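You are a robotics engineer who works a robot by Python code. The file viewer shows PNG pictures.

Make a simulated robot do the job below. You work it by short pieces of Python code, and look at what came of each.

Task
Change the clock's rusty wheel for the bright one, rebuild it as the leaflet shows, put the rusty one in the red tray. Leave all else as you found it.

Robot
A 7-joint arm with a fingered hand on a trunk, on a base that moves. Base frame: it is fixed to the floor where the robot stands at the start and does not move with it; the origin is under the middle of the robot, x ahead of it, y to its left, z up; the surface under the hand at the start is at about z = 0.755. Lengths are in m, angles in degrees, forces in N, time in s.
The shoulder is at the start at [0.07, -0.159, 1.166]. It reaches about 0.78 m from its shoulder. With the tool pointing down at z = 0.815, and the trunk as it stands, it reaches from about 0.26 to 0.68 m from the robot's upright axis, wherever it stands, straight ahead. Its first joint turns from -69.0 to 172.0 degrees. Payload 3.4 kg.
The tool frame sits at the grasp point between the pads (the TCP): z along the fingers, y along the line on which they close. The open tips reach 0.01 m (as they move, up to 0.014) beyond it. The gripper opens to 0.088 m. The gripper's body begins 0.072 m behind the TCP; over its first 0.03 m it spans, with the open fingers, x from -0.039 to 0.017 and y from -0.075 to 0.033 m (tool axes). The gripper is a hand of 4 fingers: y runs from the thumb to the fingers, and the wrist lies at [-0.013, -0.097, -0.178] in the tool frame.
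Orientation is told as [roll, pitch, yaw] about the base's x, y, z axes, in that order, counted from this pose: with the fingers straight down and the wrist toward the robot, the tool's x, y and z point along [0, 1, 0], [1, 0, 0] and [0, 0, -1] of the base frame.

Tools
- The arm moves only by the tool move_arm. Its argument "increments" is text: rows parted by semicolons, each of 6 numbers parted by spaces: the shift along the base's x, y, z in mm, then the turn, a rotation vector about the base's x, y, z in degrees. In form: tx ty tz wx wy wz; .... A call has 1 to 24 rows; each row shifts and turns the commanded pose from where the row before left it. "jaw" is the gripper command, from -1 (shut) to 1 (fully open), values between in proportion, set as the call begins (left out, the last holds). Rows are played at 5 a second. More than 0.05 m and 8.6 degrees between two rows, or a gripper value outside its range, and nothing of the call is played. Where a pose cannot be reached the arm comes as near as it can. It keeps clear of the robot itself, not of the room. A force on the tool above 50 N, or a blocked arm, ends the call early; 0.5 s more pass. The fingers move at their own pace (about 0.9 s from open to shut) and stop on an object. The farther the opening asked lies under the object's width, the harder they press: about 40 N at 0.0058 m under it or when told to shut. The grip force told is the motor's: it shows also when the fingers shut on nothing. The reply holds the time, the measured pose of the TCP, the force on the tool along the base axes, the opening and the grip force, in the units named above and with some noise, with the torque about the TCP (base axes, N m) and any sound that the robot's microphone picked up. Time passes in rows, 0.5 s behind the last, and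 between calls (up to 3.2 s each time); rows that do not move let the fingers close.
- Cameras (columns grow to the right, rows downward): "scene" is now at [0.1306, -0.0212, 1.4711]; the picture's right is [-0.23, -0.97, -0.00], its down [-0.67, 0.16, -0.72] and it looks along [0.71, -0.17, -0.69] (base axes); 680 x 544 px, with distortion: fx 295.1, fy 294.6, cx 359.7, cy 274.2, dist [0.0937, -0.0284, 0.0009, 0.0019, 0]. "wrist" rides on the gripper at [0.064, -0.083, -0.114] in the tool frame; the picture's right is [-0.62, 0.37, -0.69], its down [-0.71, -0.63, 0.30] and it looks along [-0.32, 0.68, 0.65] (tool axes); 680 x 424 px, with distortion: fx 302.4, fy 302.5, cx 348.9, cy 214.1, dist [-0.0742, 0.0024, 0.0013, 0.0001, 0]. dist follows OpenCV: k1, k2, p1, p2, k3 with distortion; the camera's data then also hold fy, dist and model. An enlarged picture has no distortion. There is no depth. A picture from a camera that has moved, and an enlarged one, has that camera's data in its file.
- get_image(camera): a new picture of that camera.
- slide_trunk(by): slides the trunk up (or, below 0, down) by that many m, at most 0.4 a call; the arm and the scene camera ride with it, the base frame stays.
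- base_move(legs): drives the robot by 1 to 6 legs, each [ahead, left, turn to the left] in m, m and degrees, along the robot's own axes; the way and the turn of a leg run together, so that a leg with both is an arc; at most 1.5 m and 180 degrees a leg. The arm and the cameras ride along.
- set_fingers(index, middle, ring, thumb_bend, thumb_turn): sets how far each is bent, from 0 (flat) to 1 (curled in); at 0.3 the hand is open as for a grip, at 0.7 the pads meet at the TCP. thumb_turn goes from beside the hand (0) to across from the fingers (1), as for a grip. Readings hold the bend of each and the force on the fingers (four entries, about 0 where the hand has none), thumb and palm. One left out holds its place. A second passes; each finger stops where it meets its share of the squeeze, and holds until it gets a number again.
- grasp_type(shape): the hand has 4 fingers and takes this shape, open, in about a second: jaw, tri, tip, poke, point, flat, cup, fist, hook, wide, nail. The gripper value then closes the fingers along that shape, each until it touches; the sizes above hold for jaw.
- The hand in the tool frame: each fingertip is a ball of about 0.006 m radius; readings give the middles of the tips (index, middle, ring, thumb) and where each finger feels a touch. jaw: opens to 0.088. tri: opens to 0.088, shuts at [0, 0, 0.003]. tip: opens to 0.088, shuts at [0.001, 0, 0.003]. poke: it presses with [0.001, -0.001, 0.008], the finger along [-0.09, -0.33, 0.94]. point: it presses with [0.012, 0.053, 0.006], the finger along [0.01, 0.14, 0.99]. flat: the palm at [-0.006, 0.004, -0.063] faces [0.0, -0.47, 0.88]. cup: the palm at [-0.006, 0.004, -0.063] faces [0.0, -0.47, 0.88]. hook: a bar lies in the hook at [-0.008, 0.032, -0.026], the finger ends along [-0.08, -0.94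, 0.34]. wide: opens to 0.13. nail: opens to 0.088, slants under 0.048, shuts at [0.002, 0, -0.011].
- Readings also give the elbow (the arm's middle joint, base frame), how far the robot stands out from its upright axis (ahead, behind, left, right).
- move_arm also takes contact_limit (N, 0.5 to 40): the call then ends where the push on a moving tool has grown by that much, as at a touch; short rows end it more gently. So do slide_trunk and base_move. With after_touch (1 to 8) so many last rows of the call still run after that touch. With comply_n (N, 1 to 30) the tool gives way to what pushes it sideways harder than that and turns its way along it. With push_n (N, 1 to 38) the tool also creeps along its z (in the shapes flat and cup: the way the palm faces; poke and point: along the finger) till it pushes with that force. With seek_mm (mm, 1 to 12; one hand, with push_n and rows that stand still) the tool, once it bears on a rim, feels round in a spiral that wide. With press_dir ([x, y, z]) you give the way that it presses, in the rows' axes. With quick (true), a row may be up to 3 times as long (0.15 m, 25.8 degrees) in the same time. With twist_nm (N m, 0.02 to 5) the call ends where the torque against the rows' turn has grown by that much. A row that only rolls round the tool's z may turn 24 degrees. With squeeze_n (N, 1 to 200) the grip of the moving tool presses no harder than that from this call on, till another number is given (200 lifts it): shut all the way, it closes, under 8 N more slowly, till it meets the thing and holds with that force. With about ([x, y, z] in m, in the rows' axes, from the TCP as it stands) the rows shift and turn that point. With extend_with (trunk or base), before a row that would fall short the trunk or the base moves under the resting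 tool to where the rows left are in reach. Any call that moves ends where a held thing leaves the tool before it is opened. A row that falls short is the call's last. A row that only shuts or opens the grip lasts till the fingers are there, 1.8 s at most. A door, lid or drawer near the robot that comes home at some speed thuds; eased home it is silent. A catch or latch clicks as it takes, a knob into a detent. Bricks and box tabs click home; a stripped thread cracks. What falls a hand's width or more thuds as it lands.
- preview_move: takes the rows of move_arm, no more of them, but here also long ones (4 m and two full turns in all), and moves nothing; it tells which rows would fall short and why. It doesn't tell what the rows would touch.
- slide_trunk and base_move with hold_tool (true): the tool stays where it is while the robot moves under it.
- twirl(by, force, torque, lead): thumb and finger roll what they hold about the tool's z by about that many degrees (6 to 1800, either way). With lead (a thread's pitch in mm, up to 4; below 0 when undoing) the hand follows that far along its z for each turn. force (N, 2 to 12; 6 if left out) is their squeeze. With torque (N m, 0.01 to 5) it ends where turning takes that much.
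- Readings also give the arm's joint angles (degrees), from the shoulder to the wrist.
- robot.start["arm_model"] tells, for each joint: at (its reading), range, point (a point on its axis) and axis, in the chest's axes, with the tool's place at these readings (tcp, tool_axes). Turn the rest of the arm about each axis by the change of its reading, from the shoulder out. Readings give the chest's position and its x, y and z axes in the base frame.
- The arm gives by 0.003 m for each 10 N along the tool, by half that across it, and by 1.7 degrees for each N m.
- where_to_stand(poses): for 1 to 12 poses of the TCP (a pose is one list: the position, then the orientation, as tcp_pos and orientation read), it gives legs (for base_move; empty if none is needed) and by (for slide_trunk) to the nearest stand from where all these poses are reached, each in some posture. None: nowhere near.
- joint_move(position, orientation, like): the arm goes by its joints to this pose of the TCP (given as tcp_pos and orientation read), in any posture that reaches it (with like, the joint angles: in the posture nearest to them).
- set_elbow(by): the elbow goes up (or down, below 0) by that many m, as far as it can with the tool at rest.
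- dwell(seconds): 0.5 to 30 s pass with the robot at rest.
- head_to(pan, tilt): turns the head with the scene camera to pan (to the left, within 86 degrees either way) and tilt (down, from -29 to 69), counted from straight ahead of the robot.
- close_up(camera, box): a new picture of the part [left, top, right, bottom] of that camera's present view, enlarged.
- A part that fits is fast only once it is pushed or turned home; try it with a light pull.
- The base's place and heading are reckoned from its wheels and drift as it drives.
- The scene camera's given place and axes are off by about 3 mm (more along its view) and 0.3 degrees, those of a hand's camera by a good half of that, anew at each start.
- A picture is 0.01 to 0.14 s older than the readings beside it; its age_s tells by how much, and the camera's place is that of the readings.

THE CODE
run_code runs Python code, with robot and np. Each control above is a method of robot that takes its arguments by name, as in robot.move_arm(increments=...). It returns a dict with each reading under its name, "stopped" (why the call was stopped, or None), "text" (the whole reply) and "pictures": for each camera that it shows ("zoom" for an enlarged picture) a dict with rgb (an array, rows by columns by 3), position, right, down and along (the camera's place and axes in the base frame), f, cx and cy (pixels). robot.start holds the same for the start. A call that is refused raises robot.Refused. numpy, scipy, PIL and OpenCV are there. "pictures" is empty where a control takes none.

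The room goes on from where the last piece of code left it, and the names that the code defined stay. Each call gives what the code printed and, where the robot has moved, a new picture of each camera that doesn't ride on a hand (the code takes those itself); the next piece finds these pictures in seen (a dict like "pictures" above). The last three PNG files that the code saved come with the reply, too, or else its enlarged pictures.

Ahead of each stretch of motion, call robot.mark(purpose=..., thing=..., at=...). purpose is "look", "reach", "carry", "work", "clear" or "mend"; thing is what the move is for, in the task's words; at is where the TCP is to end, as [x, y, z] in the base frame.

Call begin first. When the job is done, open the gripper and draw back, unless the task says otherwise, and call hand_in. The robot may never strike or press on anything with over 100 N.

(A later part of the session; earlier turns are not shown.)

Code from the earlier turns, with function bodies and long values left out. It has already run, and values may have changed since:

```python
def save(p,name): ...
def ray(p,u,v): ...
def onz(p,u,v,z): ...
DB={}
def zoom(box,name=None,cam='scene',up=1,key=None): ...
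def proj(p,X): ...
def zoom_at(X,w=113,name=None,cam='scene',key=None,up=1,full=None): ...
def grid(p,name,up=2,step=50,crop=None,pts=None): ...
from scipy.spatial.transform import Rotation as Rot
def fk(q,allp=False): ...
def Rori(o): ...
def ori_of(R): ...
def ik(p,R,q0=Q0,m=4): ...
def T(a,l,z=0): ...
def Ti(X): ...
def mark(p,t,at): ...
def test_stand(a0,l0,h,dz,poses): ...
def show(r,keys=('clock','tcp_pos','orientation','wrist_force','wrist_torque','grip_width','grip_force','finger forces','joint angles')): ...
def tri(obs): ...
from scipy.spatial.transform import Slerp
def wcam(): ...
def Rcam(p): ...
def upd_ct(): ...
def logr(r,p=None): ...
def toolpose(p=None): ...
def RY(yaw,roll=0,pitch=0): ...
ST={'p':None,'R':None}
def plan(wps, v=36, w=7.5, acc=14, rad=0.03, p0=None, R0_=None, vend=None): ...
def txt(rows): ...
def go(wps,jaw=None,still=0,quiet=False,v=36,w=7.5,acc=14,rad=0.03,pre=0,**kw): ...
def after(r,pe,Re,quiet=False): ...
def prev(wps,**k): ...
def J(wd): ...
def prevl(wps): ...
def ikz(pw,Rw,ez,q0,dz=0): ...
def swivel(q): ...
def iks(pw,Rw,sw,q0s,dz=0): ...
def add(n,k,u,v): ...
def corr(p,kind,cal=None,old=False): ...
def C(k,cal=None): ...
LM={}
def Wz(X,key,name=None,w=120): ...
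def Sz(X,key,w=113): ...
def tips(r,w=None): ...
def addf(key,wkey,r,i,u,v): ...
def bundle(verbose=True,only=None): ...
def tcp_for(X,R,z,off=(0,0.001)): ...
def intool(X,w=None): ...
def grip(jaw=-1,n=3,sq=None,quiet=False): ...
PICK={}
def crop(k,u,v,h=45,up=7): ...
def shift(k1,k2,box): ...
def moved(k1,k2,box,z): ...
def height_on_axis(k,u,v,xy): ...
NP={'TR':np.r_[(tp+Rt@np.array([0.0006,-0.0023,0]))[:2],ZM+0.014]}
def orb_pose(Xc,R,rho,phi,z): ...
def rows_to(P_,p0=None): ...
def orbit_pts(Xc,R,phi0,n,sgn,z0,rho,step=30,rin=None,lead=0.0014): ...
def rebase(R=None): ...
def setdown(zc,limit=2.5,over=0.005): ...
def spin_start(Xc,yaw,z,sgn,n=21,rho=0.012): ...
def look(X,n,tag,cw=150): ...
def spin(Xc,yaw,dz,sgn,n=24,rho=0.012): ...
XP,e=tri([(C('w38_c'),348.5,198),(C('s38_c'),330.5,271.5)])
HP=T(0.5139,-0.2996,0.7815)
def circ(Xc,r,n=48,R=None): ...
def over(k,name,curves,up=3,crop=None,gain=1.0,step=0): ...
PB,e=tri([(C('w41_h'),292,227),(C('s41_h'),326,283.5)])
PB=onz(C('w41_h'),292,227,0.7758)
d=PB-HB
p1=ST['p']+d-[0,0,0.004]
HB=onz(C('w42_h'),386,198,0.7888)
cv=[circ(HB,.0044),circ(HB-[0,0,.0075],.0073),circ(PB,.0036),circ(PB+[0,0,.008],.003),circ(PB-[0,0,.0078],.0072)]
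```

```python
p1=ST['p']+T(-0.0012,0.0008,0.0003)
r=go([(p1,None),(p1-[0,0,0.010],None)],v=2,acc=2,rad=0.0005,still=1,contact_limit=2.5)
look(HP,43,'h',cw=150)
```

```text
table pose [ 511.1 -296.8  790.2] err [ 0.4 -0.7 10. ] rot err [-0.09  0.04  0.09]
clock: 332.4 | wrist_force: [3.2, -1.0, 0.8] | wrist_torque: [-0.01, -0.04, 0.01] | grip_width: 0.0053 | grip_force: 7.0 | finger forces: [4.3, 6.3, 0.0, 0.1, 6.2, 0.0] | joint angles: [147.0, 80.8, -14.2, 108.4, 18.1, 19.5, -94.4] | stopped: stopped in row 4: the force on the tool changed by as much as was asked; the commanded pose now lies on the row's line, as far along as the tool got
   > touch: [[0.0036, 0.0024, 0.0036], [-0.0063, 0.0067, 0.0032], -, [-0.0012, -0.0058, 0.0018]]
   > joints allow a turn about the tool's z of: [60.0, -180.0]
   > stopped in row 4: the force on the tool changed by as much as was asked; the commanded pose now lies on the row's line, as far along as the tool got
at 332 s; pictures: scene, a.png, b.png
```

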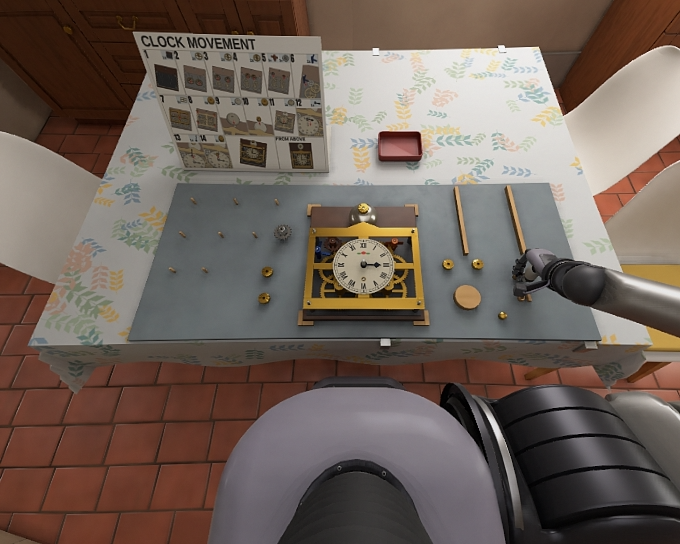

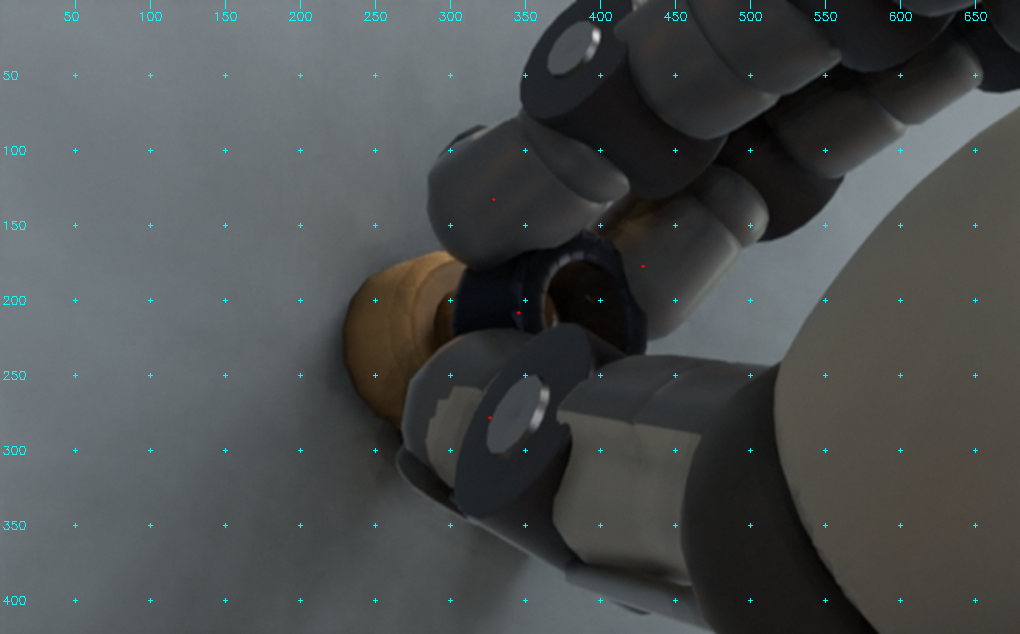

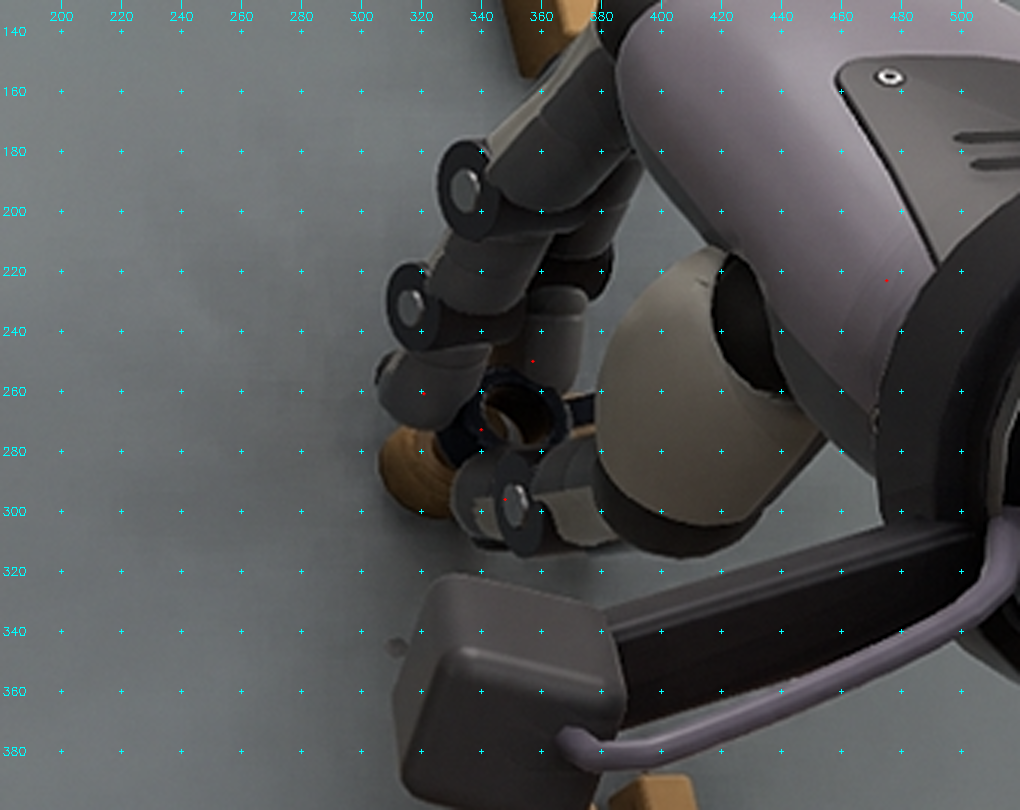

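```python
p1=ST['p']+T(0.0010,-0.0004,-0.001)
r=go([(p1,None),(p1-[0,0,0.0075],None)],v=2,acc=2,rad=0.0005,pre=1,still=1,contact_limit=6,jaw=-1,squeeze_n=3)
look(HP,44,'h',cw=150)
```

```text
table pose [ 512.5 -297.3  783.3] err [ 0.3 -0.   1.6] rot err [-0.   -0.1   0.03]
clock: 334.2 | wrist_force: [1.8, -0.2, 2.4] | wrist_torque: [-0.03, -0.03, -0.03] | grip_width: 0.0034 | grip_force: 2.6 | finger forces: [2.3, 3.7, 0.0, 0.0, 2.9, 0.0] | joint angles: [140.5, 82.9, -7.2, 107.2, 19.3, 20.0, -97.4] | stopped: None
   > touch: [[0.0037, 0.0032, 0.0032], [-0.0053, 0.006, 0.0042], -, [-0.0006, -0.0053, 0.0033]]
   > joints allow a turn about the tool's z of: [320.0, -170.0]
at 334 s; pictures: scene, a.png, b.png
```

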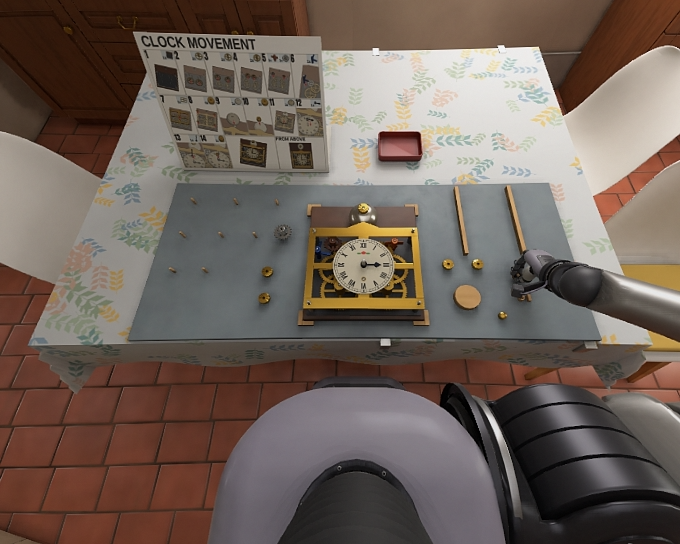

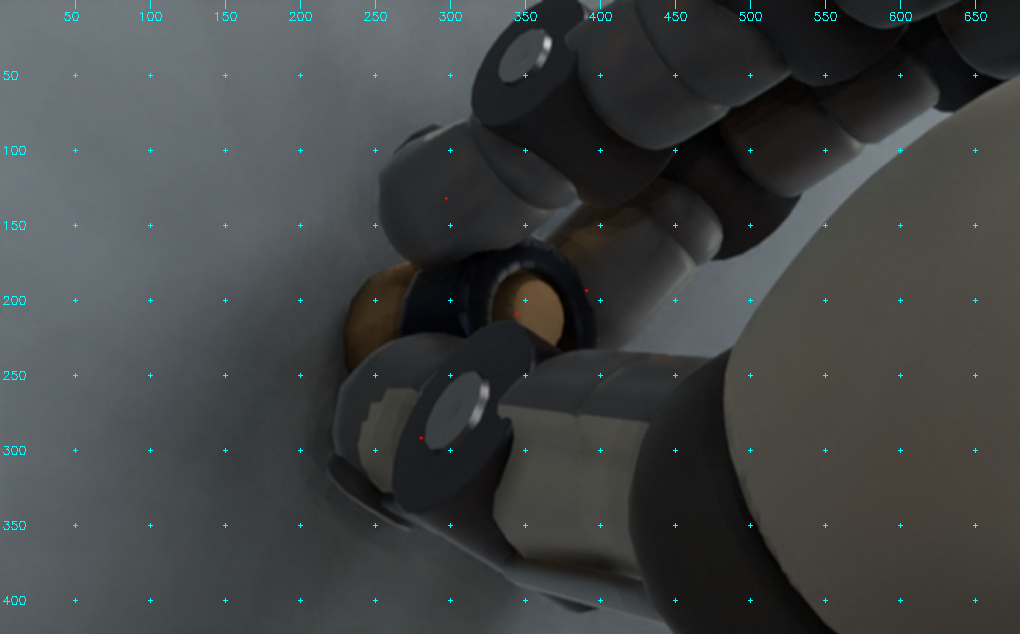

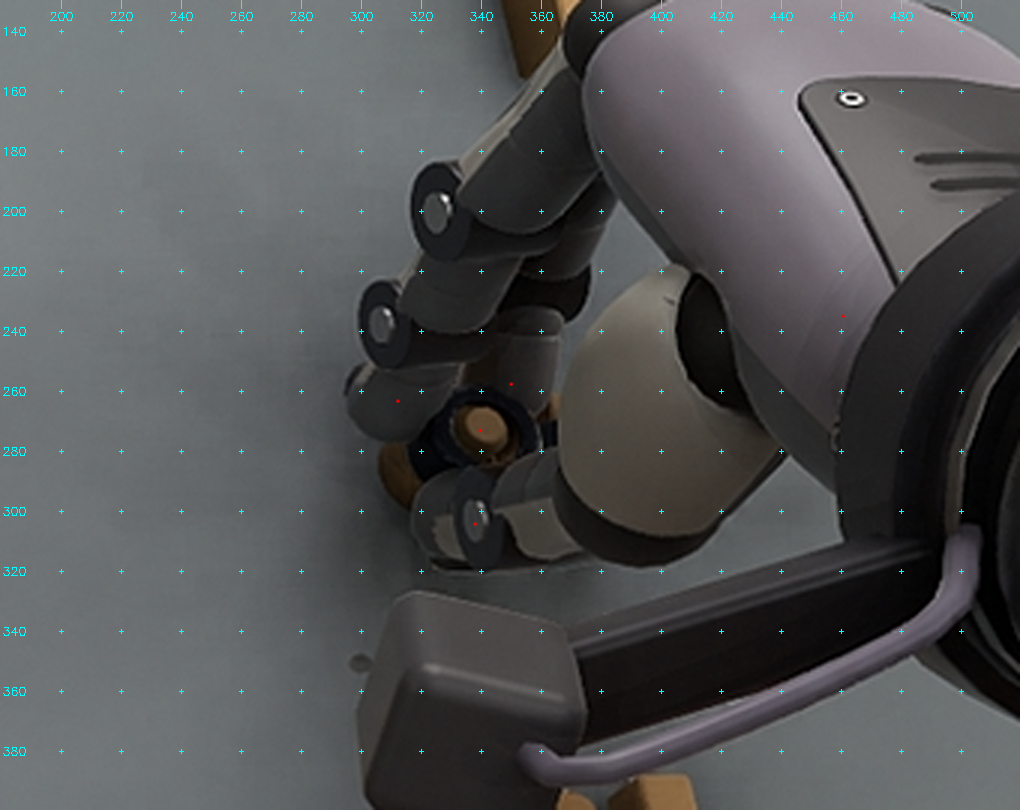

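```python
def RT(yaw,lean):
    # lean>0: hand leans to the tool's -x side (ring side down), about the pinch line
    R=RY(yaw); return Rot.from_rotvec(R[:,1]*np.radians(lean)).as_matrix()@R
print(RT(0,35).round(2), 'tool z in table',Ti(RT(0,35)[:,2]).round(2))
r=ST['last']; CH=np.array(r['chest position']); CR=np.array(r['chest axes']).T; print(CR.round(3))
qn=np.array(r['joint angles']); print('swivel',swivel(qn))
def track(q,path,dz=0,steps=12):
    # min-norm tracking like the arm's own
    out=[]
    p0,R0_=fk(q)
    for pw,Rw in path:
        p1=CR.T@(pw-CH-[0,0,dz]); R1=CR.T@Rw; sl=Slerp([0,1],Rot.from_matrix([R0_,R1]))
        for s in np.linspace(0,1,steps+1)[1:]:
            q,e=ik(p0+(p1-p0)*s,sl(s).as_matrix(),q,m=1)
        out.append((q.round(0),round(e,1),round(swivel(q)))); p0,R0_=p1,R1
    return out
for yaw in (0,15):
  for dz in (-0.04,-0.08):
    print('yaw',yaw,'dz',dz)
    for o in track(qn,[(T(0.513,-0.28,0.86),RT(0,0)),(T(0.513,0.07,0.88),RT(yaw,35)),(T(0.513,0.07,0.856),RT(yaw,35)),(T(0.513,0.07,0.88),RT(yaw,35)),(T(0.68,-0.262,0.86),RT(yaw,35)),(T(0.68,-0.262,0.80),RT(yaw,35))],dz,6): print('  ',o)
```

```text
[[ 0.15  0.98  0.11]
 [ 0.8  -0.19  0.56]
 [ 0.57 -0.   -0.82]] tool z in table [ 0.    0.57 -0.82]
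[[ 0.982  0.189 -0.   ]
 [-0.189  0.982 -0.002]
 [-0.     0.002  1.   ]]
swivel 53.90922087385956
yaw 0 dz -0.04
   (array([168.,  56., -32., 120.,  22.,   9., -83.]), np.float64(0.0), 36)
   (array([112.,  52.,  40., 137.,  12.,  38., -40.]), np.float64(0.0), 65)
   (array([106.,  51.,  41., 134.,   6.,  39., -38.]), np.float64(0.0), 65)
   (array([112.,  52.,  40., 137.,  12.,  38., -40.]), np.float64(0.0), 65)
   (array([108.,  55.,  24.,  62.,  18., -39., -51.]), np.float64(0.0), 39)
   (array([ 92.,  52.,  32.,  52.,  24., -41., -58.]), np.float64(0.0), 36)
yaw 0 dz -0.08
   (array([169.,  44., -34., 122., -21.,   4., -32.]), np.float64(0.0), 28)
   (array([137.,  34.,  22., 140.,   1.,  32.,  -8.]), np.float64(0.0), 41)
   (array([130.,  35.,  23., 138.,  -3.,  35.,  -8.]), np.float64(0.0), 43)
   (array([137.,  34.,  22., 140.,   1.,  32.,  -8.]), np.float64(0.0), 41)
   (array([113.,  61.,  31.,  66.,  -1., -39., -37.]), np.float64(0.0), 51)
   (array([ 98.,  58.,  39.,  59.,   6., -38., -47.]), np.float64(0.0), 48)
yaw 15 dz -0.04
   (array([168.,  56., -32., 120.,  22.,   9., -83.]), np.float64(0.0), 36)
   (array([114.,  54.,  39., 131.,  21.,  19., -59.]), np.float64(0.0), 63)
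   (array([106.,  54.,  42., 128.,  16.,  19., -58.]), np.float64(0.0), 65)
   (array([114.,  54.,  39., 131.,  21.,  19., -59.]), np.float64(0.0), 63)
   (array([ 96.,  46.,  24.,  39.,  24., -62., -58.]), np.float64(0.0), 29)
   (array([ 73.,  37.,  31.,  12.,  31., -72., -58.]), np.float64(0.0), 16)
yaw 15 dz -0.08
   (array([169.,  44., -34., 122., -21.,   4., -32.]), np.float64(0.0), 28)
   (array([135.,  41.,  23., 133.,  -8.,  14., -15.]), np.float64(0.0), 46)
   (array([129.,  42.,  24., 132., -11.,  16., -16.]), np.float64(0.0), 48)
   (array([135.,  41.,  23., 133.,  -8.,  14., -15.]), np.float64(0.0), 46)
   (array([101.,  53.,  38.,  45.,   3., -61., -48.]), np.float64(0.0), 47)
   (array([ 87.,  48.,  43.,  35.,   9., -62., -54.]), np.float64(0.0), 42)
at 334 s; pictures: none, as the robot has not moved
```

```python
import inspect
print({k:(Ti(v)*1000).round(1) if hasattr(v,'__len__') and len(v)==3 else v for k,v in LM.items()})
print({k:(Ti(v)*1000).round(1) if hasattr(v,'__len__') and len(v)==3 else v for k,v in NP.items()})
print(list(DB.keys()))
p=robot.get_image(camera='scene')['pictures']['scene']; DB['s45']=p; grid(p,'a.png',up=2)
ST['w']=wcam(); grid(ST['w'],'b.png',up=2)
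```

```text
{'nutTL': array([605.8, 188.7, 847.1]), 'bellnut': array([678.1,  70.6, 832.1]), 'rustypin': array([585.7, 145.1, 828.2]), 'anchorpin': array([562.3, 180.9, 827.4]), 'flypin': array([584.6,  -4.2, 829.4]), 'dialpin': array([480.5,  70.4, 837.4]), 'pedi': array([635.9,  70.4, 832.4]), 'cap': array([516. ,  70.2, 867.6]), 'htip': array([515.2,  30.4, 839.2]), 'mtip': array([575.3,  70.2, 845. ]), 'fTLin': array([593.1, 185.1, 833.7]), 'xbarL': array([523.4, 185. , 831.4]), 'blockTL': array([730.3, 221.1, 774.6]), 'dialIX': array([515.4, 133.9, 836.6]), 'dialIII': array([515. ,   7.2, 837.4]), 'brighthub': array([631.2, 276.4, 806.8]), 'p6top': array([632.3, 352.1, 784.6]), 'p6bot': array([631.9, 352.1, 763.2]), 'p3top': array([735. , 305.4, 788. ]), 'p3bot': array([735. , 305.6, 766.6]), 'nutBR': array([424.8, -47.4, 848.6]), 'nutBL': array([425.1, 188.8, 847.7]), 'studBR': array([424.9, -47.6, 846.6]), 'nutTR': array([604.8, -47.7, 848.2]), 'studTR': array([604.5, -47.8, 846.7]), 'barrelR': array([469.9,  15.1, 829.4]), 'greenR': array([544.9,  60. , 837. ]), 'fTRin': array([592.6, -44. , 834.2])}
{'TR': array([ 541.5, -213.3,  782. ]), 'BR': array([ 545.1, -140.4,  782. ]), 'TL': array([523.4, 306.3, 782. ]), 'BL': array([455.3, 304.3, 782. ]), 'cap': array([ 415. , -247.4,  781.3])}
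['S0', 'W0', 's0_all', 's0_top', 's0_bl', 's0_br', 's0_tr', 's0_bright', 's0_rest', 's0_rails', 's0_tray', 'S1', 's1_all', 's1_top', 's1_bl', 's1_br', 's1_bright', 'S2', 's2_all', 's2_tl', 's2_tr', 's2_bl', 's2_br', 's2_bright', 's2_rest', 's2_rails', 's2_tray', 'w1', 'w1_br', 'w1_tr', 'w1_c', 's3_tl', 's3_tr', 's3_br', 's3_bl', 'w2_tr', 's4_tr', 'w2', 'w2_c', 'w2_f', 'w3', 'w3_tr', 's5_tr', 'w4_tr', 'w5_tr', 'w6_tr', 's6_tr', 'w7', 'w7_tr', 's7_tr', 's7_bl', 's7_br', 's7_bright', 'w8', 'w8_tr', 's8_tr', 'w9', 'w9_tr', 's9_tr', 'w10', 'w10_tr', 's10_tr', 'w11', 'w11_n', 's11_n', 's11_tr', 'w12', 'w12_n', 'w13', 'w13_br', 's13_br', 's13_pk', 'w14', 'w14_br', 's14_br', 'w15', 'w15_br', 's15_br', 'w16', 'w16_br', 's16_br', 'w17', 'w17_br', 's17_br', 'w18', 'w18_br', 's18_br', 'w19', 'w19_br', 's19_br', 'w20_n', 'w20', 'w21', 'w21_n', 'w22', 'w22_tl', 's22_tl', 's22_pk', 'w22_rusty', 'w23', 'w23_tl', 's23_tl', 'w24', 'w24_tl', 's24_tl', 'w25', 'w25_tl', 's25_tl', 'w26', 'w26_n', 'w27', 'w27_n', 'w28', 'w28_bl', 's28_bl', 'w29', 'w29_bl', 's29_bl', 'w30', 'w30_bl', 's30_bl', 'w31', 'w31_n', 'w32', 'w32_n', 'w33', 'w33_c', 's33_c', 's33_tl', 's33_tr', 's33_bl', 's33_br', 's33_pkl', 's33_pkr', 'w34', 'w34_c', 's34_c', 'w35', 'w35_c', 's35_c', 's35_bl', 'w36', 'w36_n', 's36_c', 's36_h', 'w37', 'w37_n', 's37_n', 'w38', 'w38_c', 's38_c', 's38_h', 'w39', 'w39_c', 's39_c', 'w40_c', 'w41', 'w41_h', 's41_h', 's41_c', 'w42', 'w42_h', 's42_h', 'w43', 'w43_h', 's43_h', 'w44', 'w44_h', 's44_h']
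at 334 s; pictures: a.png, b.png
```

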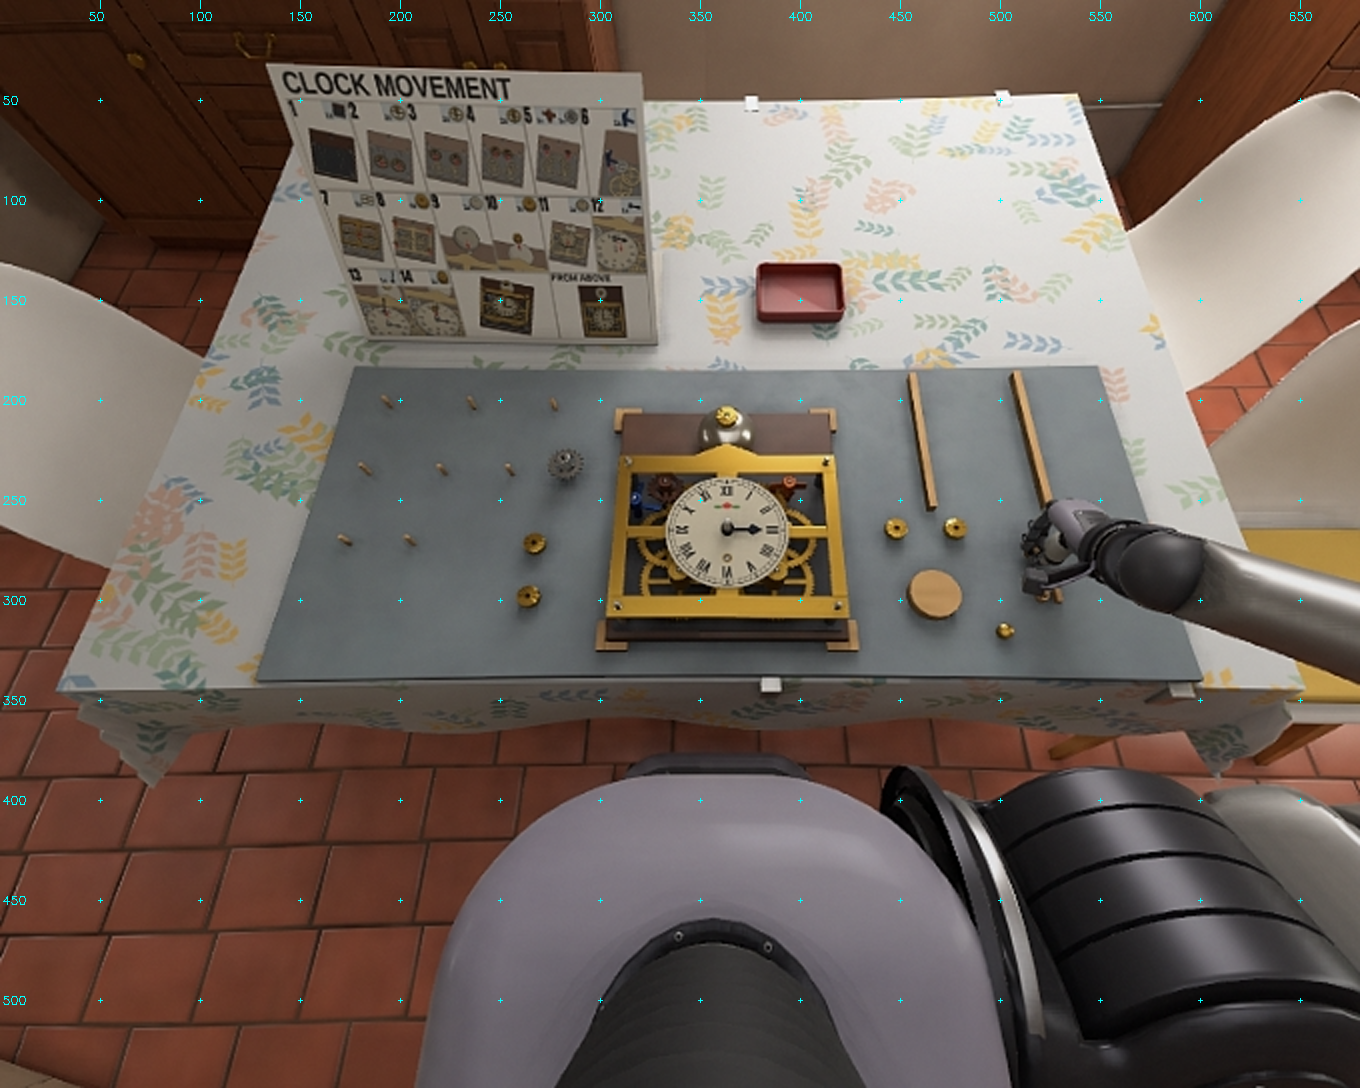

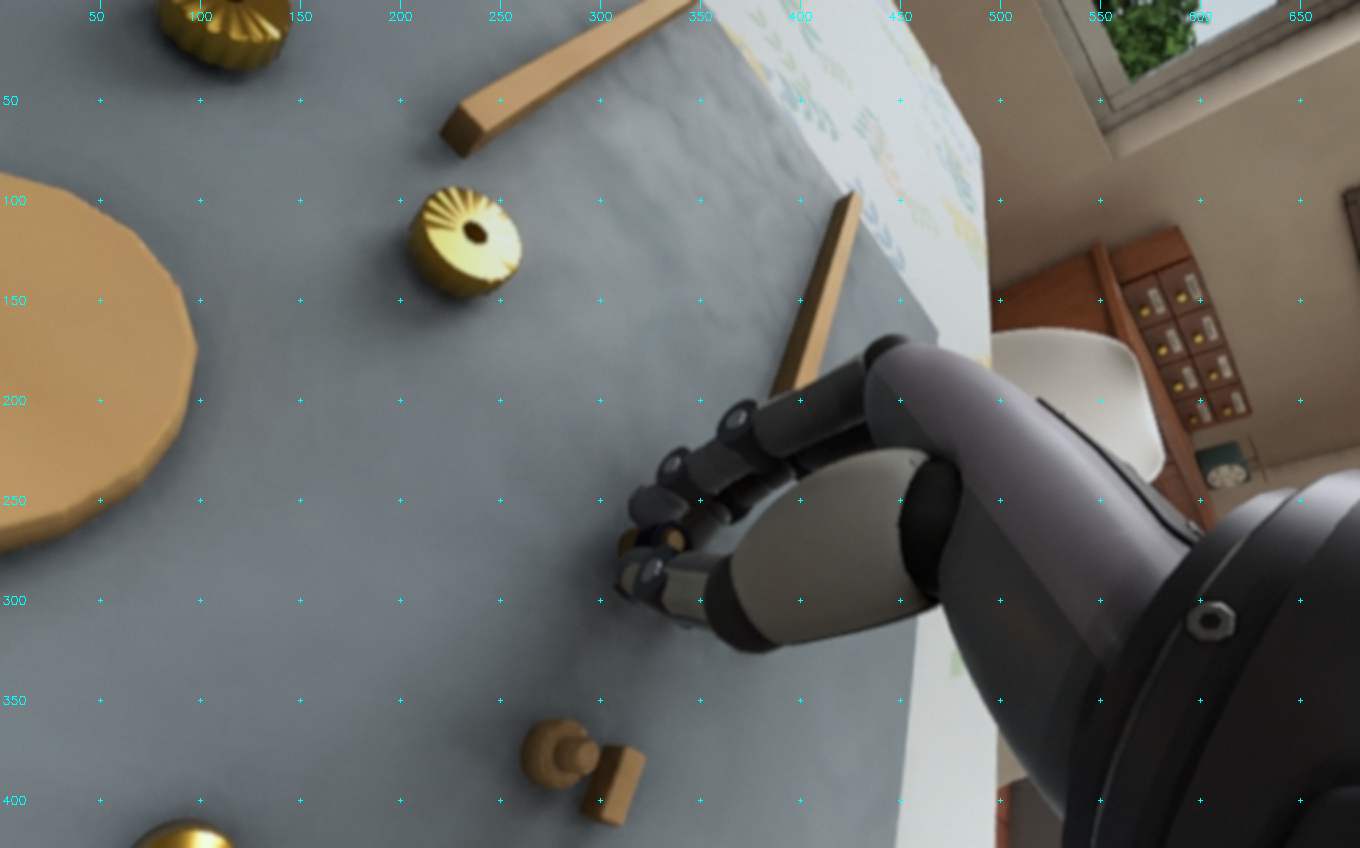

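```python
p=zoom([290,195,440,330],key='s45_all'); grid(p,'a.png',up=2,step=0)
p=zoom([165,90,335,175],key='s45_leaf'); grid(p,'b.png',up=2,step=0)
p=zoom([335,240,392,286],key='s45_c'); grid(p,'c.png',up=2,step=0)
```

```text
at 334 s; pictures: a.png, b.png, c.png
```

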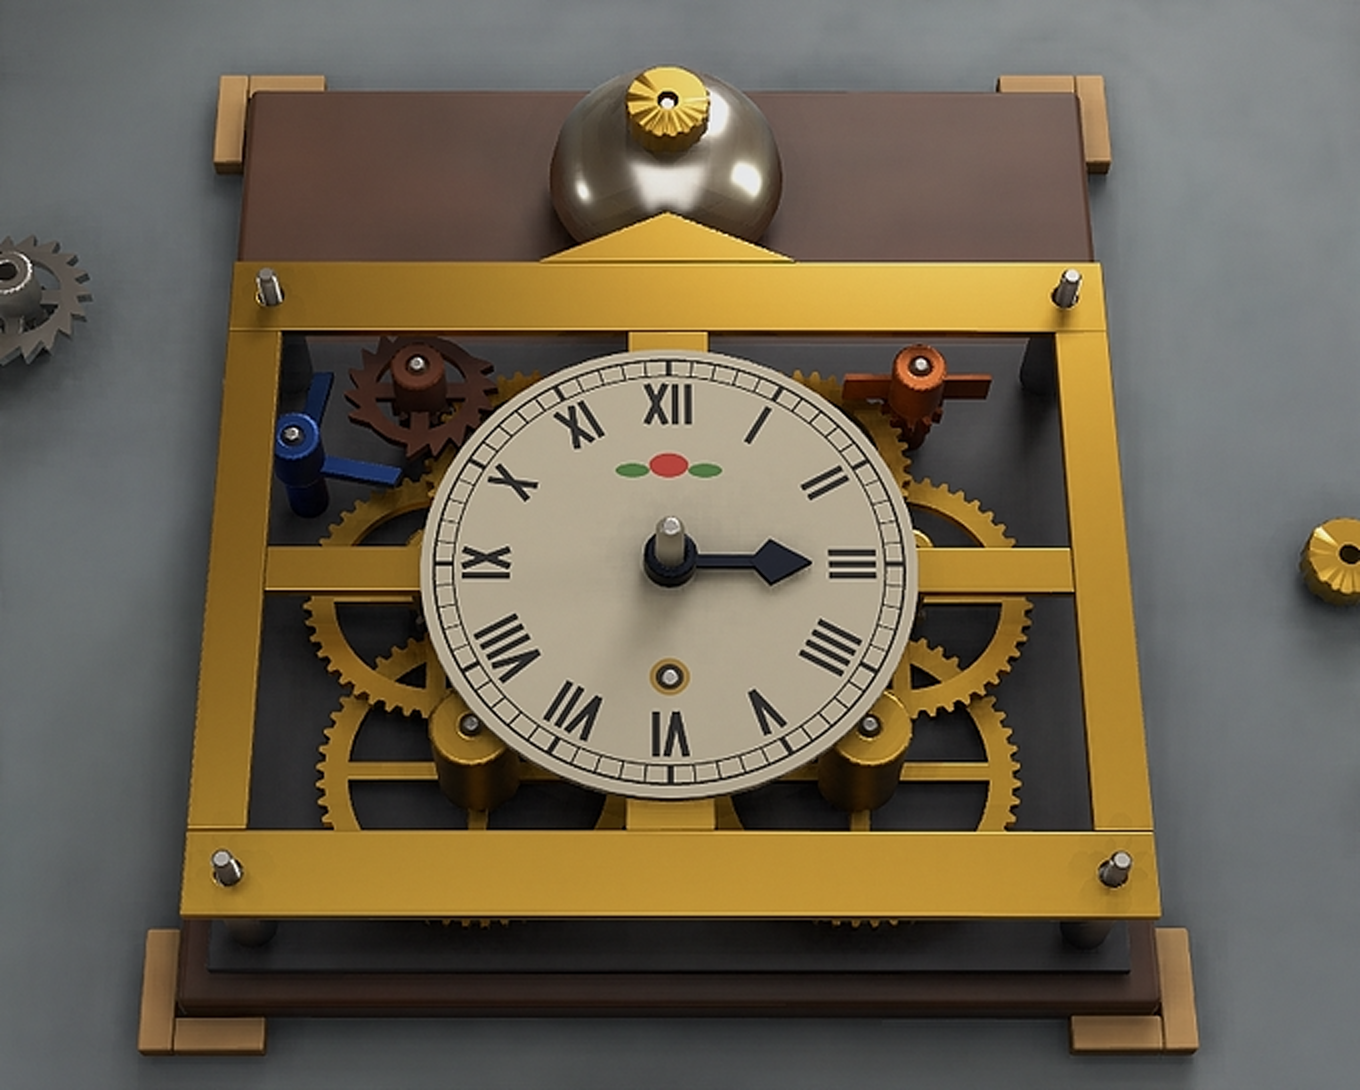

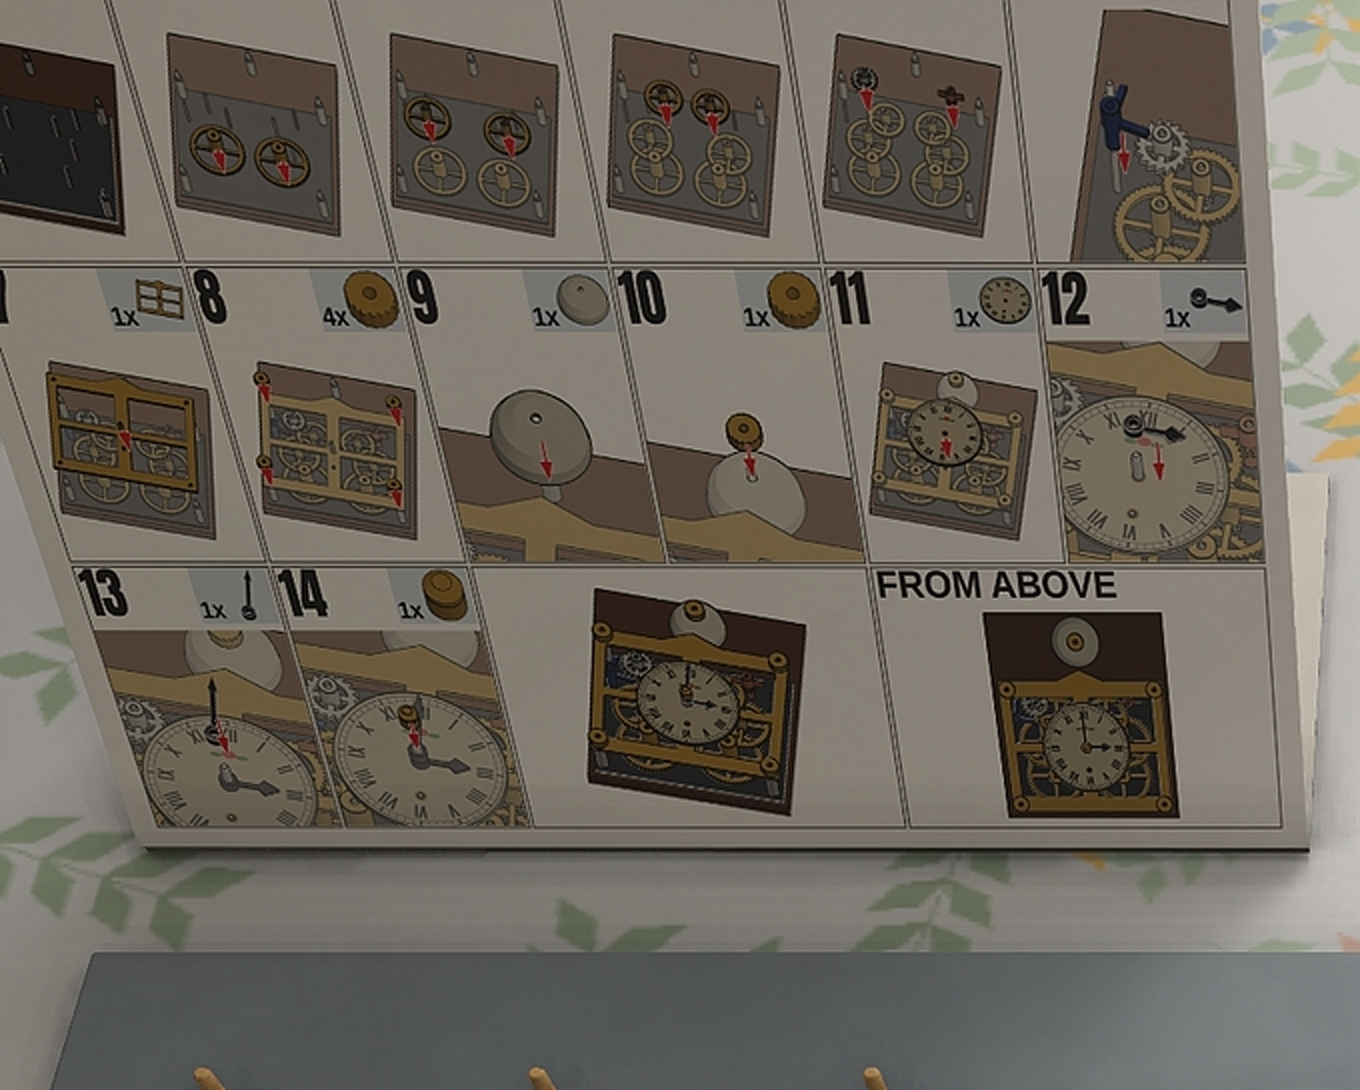

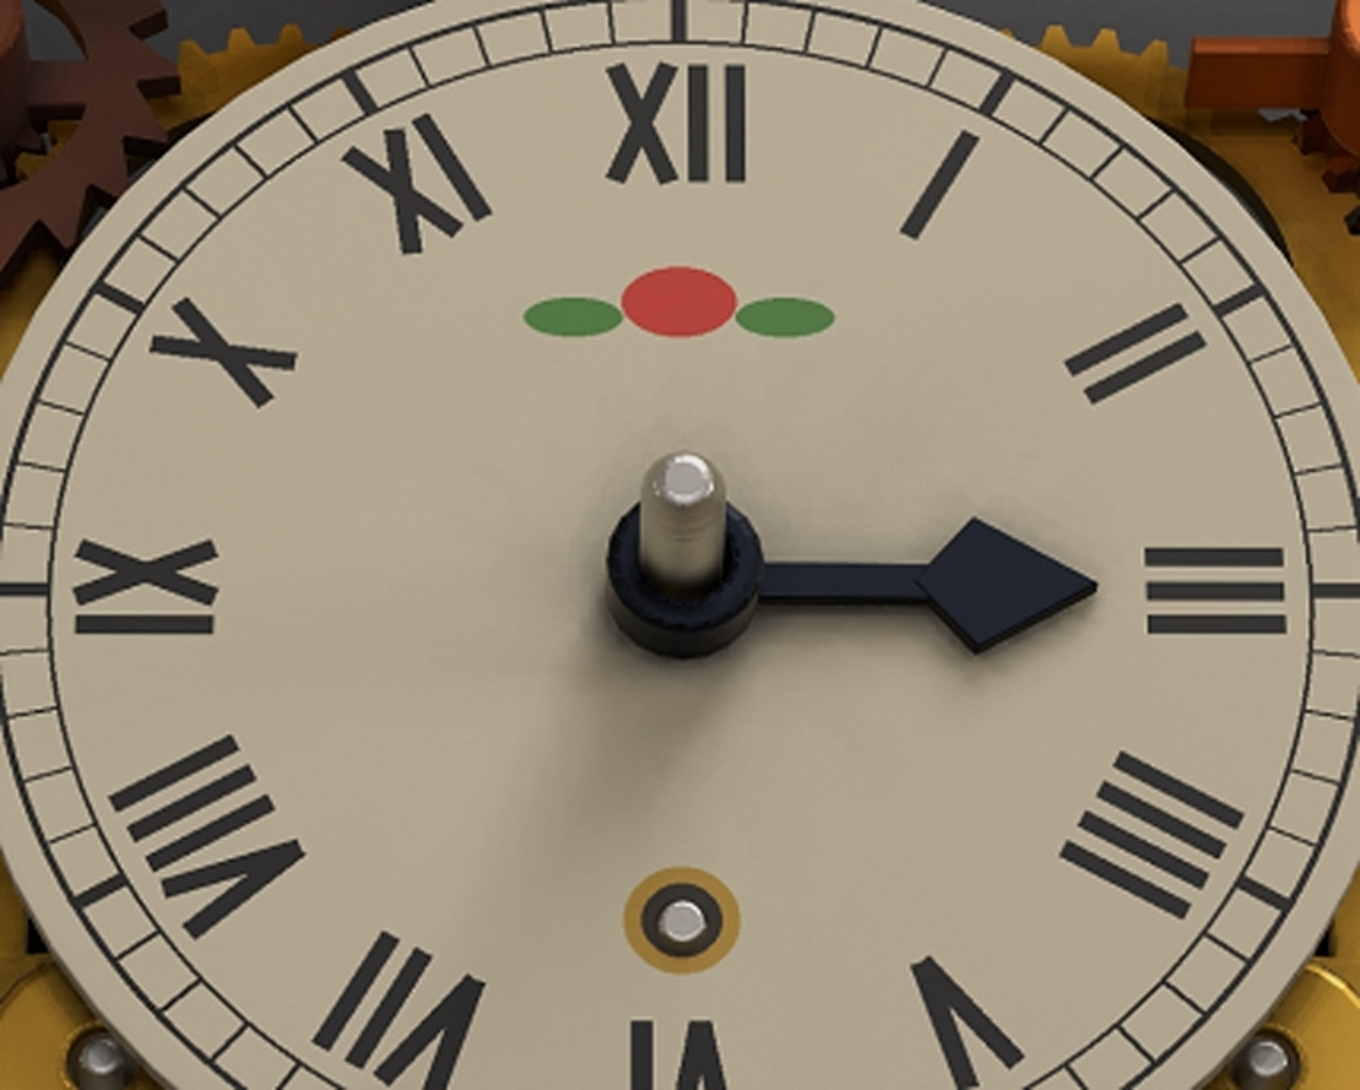

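```python
r=ST['last']; print(r['text'])
print('XP',Ti(XP)*1000)
R1=RT(0,35); print(R1.round(3))
PC=np.array([0.0003,-0.001,0.0027])
Xg=np.r_[XP[:2],0.8535]
pg=Xg-R1@PC
RAIL=T(0.680,-0.262,0.8535-(0.831-0.7815))
pr=RAIL-R1@PC
up=np.array([0,0,1.])
print(prevl([(ST['p']+up*0.03,None),(T(0.53,-0.2,0.90),RT(0,15)),(pg+up*0.05,R1),(pg,R1),(pg+up*0.05,R1),(np.r_[pr[:2],pg[2]+0.05],R1),(pr,R1)]))
for lean in (0,15,25,35):
    R1_=RT(0,lean); pg_=Xg-R1_@PC; pr_=RAIL-R1_@PC
    print(lean,prevl([(ST['p']+up*0.03,None),(T(0.53,-0.2,0.90),RT(0,lean/2)),(pg_+up*0.05,R1_),(pg_,R1_),(pg_+up*0.05,R1_),(np.r_[pr_[:2],pg_[2]+0.05],R1_),(pr_,R1_)]))
```

```text
clock: 334.2
tcp_pos: [0.4482, -0.3881, 0.7821]
orientation: [-0.1, -0.3, -16.1]
wrist_force: [1.8, -0.2, 2.4]
wrist_torque: [-0.03, -0.03, -0.03]
grip_width: 0.0034
grip_force: 2.6
shape: tri
bend: [0.68, 0.66, 0.99, 0.68, 1.0]
finger forces: [2.3, 3.7, 0.0, 0.0, 2.9, 0.0]
fingertips: [[0.0072, 0.006, 0.0039], [-0.0084, 0.01, 0.0041], [-0.0211, -0.0043, -0.0511], [-0.0003, -0.0119, 0.0025]]
touch: [[0.0037, 0.0032, 0.0032], [-0.0053, 0.006, 0.0042], -, [-0.0006, -0.0053, 0.0033]]
joint angles: [140.5, 82.9, -7.2, 107.2, 19.3, 20.0, -97.4]
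elbow: [0.1511, -0.3882, 1.1758]
joints allow a turn about the tool's z of: [320.0, -170.0]
trunk travel left (down, up): [-0.792, 0.048]
robot x, y, heading: [0.126, 0.0624, -11.0]
stands out: [0.446, 0.251, 0.257, 0.5]
chest position: [0.1234, 0.0616, 1.1692]
chest axes: [[0.982, -0.1887, -0.0001], [0.1887, 0.982, 0.0017], [-0.0003, -0.0017, 1.0]]
head pan, tilt: [0.0, 66.0]
XP [513.16801387  69.8065665  863.13849088]
[[ 0.153  0.982  0.107]
 [ 0.805 -0.187  0.563]
 [ 0.574 -0.    -0.819]]
every row is in reach
0 every row is in reach
15 every row is in reach
25 every row is in reach
35 every row is in reach
at 334 s; pictures: scene
```

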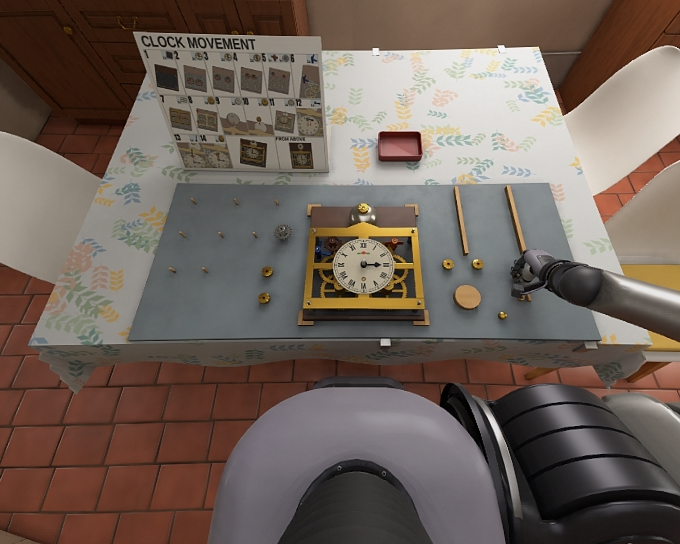

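```python
PICK['min']=(Ti(toolpose()[0]),-5)
R1=RT(0,40); pg=Xg-R1@PC; pr=RAIL-R1@PC
print(prevl([(ST['p']+up*0.03,None),(T(0.53,-0.2,0.90),RT(0,15)),(pg+up*0.05,R1),(pg,R1),(pg+up*0.05,R1),(np.r_[pr[:2],pg[2]+0.05],R1),(pr,R1)]))
p0=ST['p'].copy()
mark('clear','minute hand',p0+up*0.035)
r=go([(p0+up*0.035,None)],jaw=J(0.030),pre=3,v=16,acc=9,squeeze_n=12)
print(r['fingertips'])
mark('reach','frame with dial, by its centre post',pg)
r=go([(T(0.525,-0.2,0.895),RT(-2,14)),(pg+up*0.045,R1)],rad=0.06)
r=robot.grasp_type(shape='tip'); after(r,ST['p'],ST['R']); print(r['fingertips'])
look(XP,46,'c',cw=200)
p=Sz(T(0.513,-0.32,0.78),'s46_h'); grid(p,'c.png',up=1.5,step=0)
```

```text
every row is in reach
table pose [ 511.7 -298.   816.9] err [-0.5 -0.7  0.3] rot err [ 0.15 -0.08 -0.08]
clock: 336.9 | wrist_force: [-0.5, 0.8, 1.1] | wrist_torque: [0.04, -0.02, -0.02] | grip_width: 0.0309 | grip_force: 0.0 | finger forces: [0.0, 0.1, 0.1, 0.0, 0.0, 0.1] | joint angles: [156.4, 74.2, -23.7, 111.9, 17.4, 18.2, -88.2] | stopped: None
   > joints allow a turn about the tool's z of: [60.0, -180.0]
[[0.0063, 0.0206, 0.0037], [-0.007, 0.0211, 0.0021], [-0.0209, -0.0064, -0.0472], [-0.0005, -0.0222, 0.0016]]
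table pose [512.9  68.5 899.7] err [-1.2  0.6 -0.7] rot err [-0.01  0.31  0.17]
clock: 340.3 | wrist_force: [0.0, -1.0, 0.6] | wrist_torque: [-0.03, -0.03, 0.05] | grip_width: 0.0309 | grip_force: 0.1 | finger forces: [0.0, 0.0, 0.1, 0.0, 0.0, 0.0] | joint angles: [98.6, 58.1, 48.4, 134.2, 6.4, 34.4, -42.3] | stopped: None
   > joints allow a turn about the tool's z of: [350.0, -40.0]
table pose [513.1  68.3 899.7] err [-1.1  0.5 -0.6] rot err [0.   0.27 0.18]
clock: 341.2 | wrist_force: [1.5, 0.1, -0.6] | wrist_torque: [-0.04, -0.01, 0.03] | grip_width: 0.0746 | grip_force: 0.0 | finger forces: [0.0, 0.0, 0.1, 0.0, 0.0, 0.1] | joint angles: [98.5, 58.2, 48.4, 134.2, 6.3, 34.3, -42.2] | stopped: None
[[0.0007, 0.0476, 0.0015], [-0.0069, -0.0026, -0.0383], [-0.0209, -0.0064, -0.0472], [0.0002, -0.0494, 0.0011]]
at 344 s; pictures: scene, a.png, b.png, c.png
```

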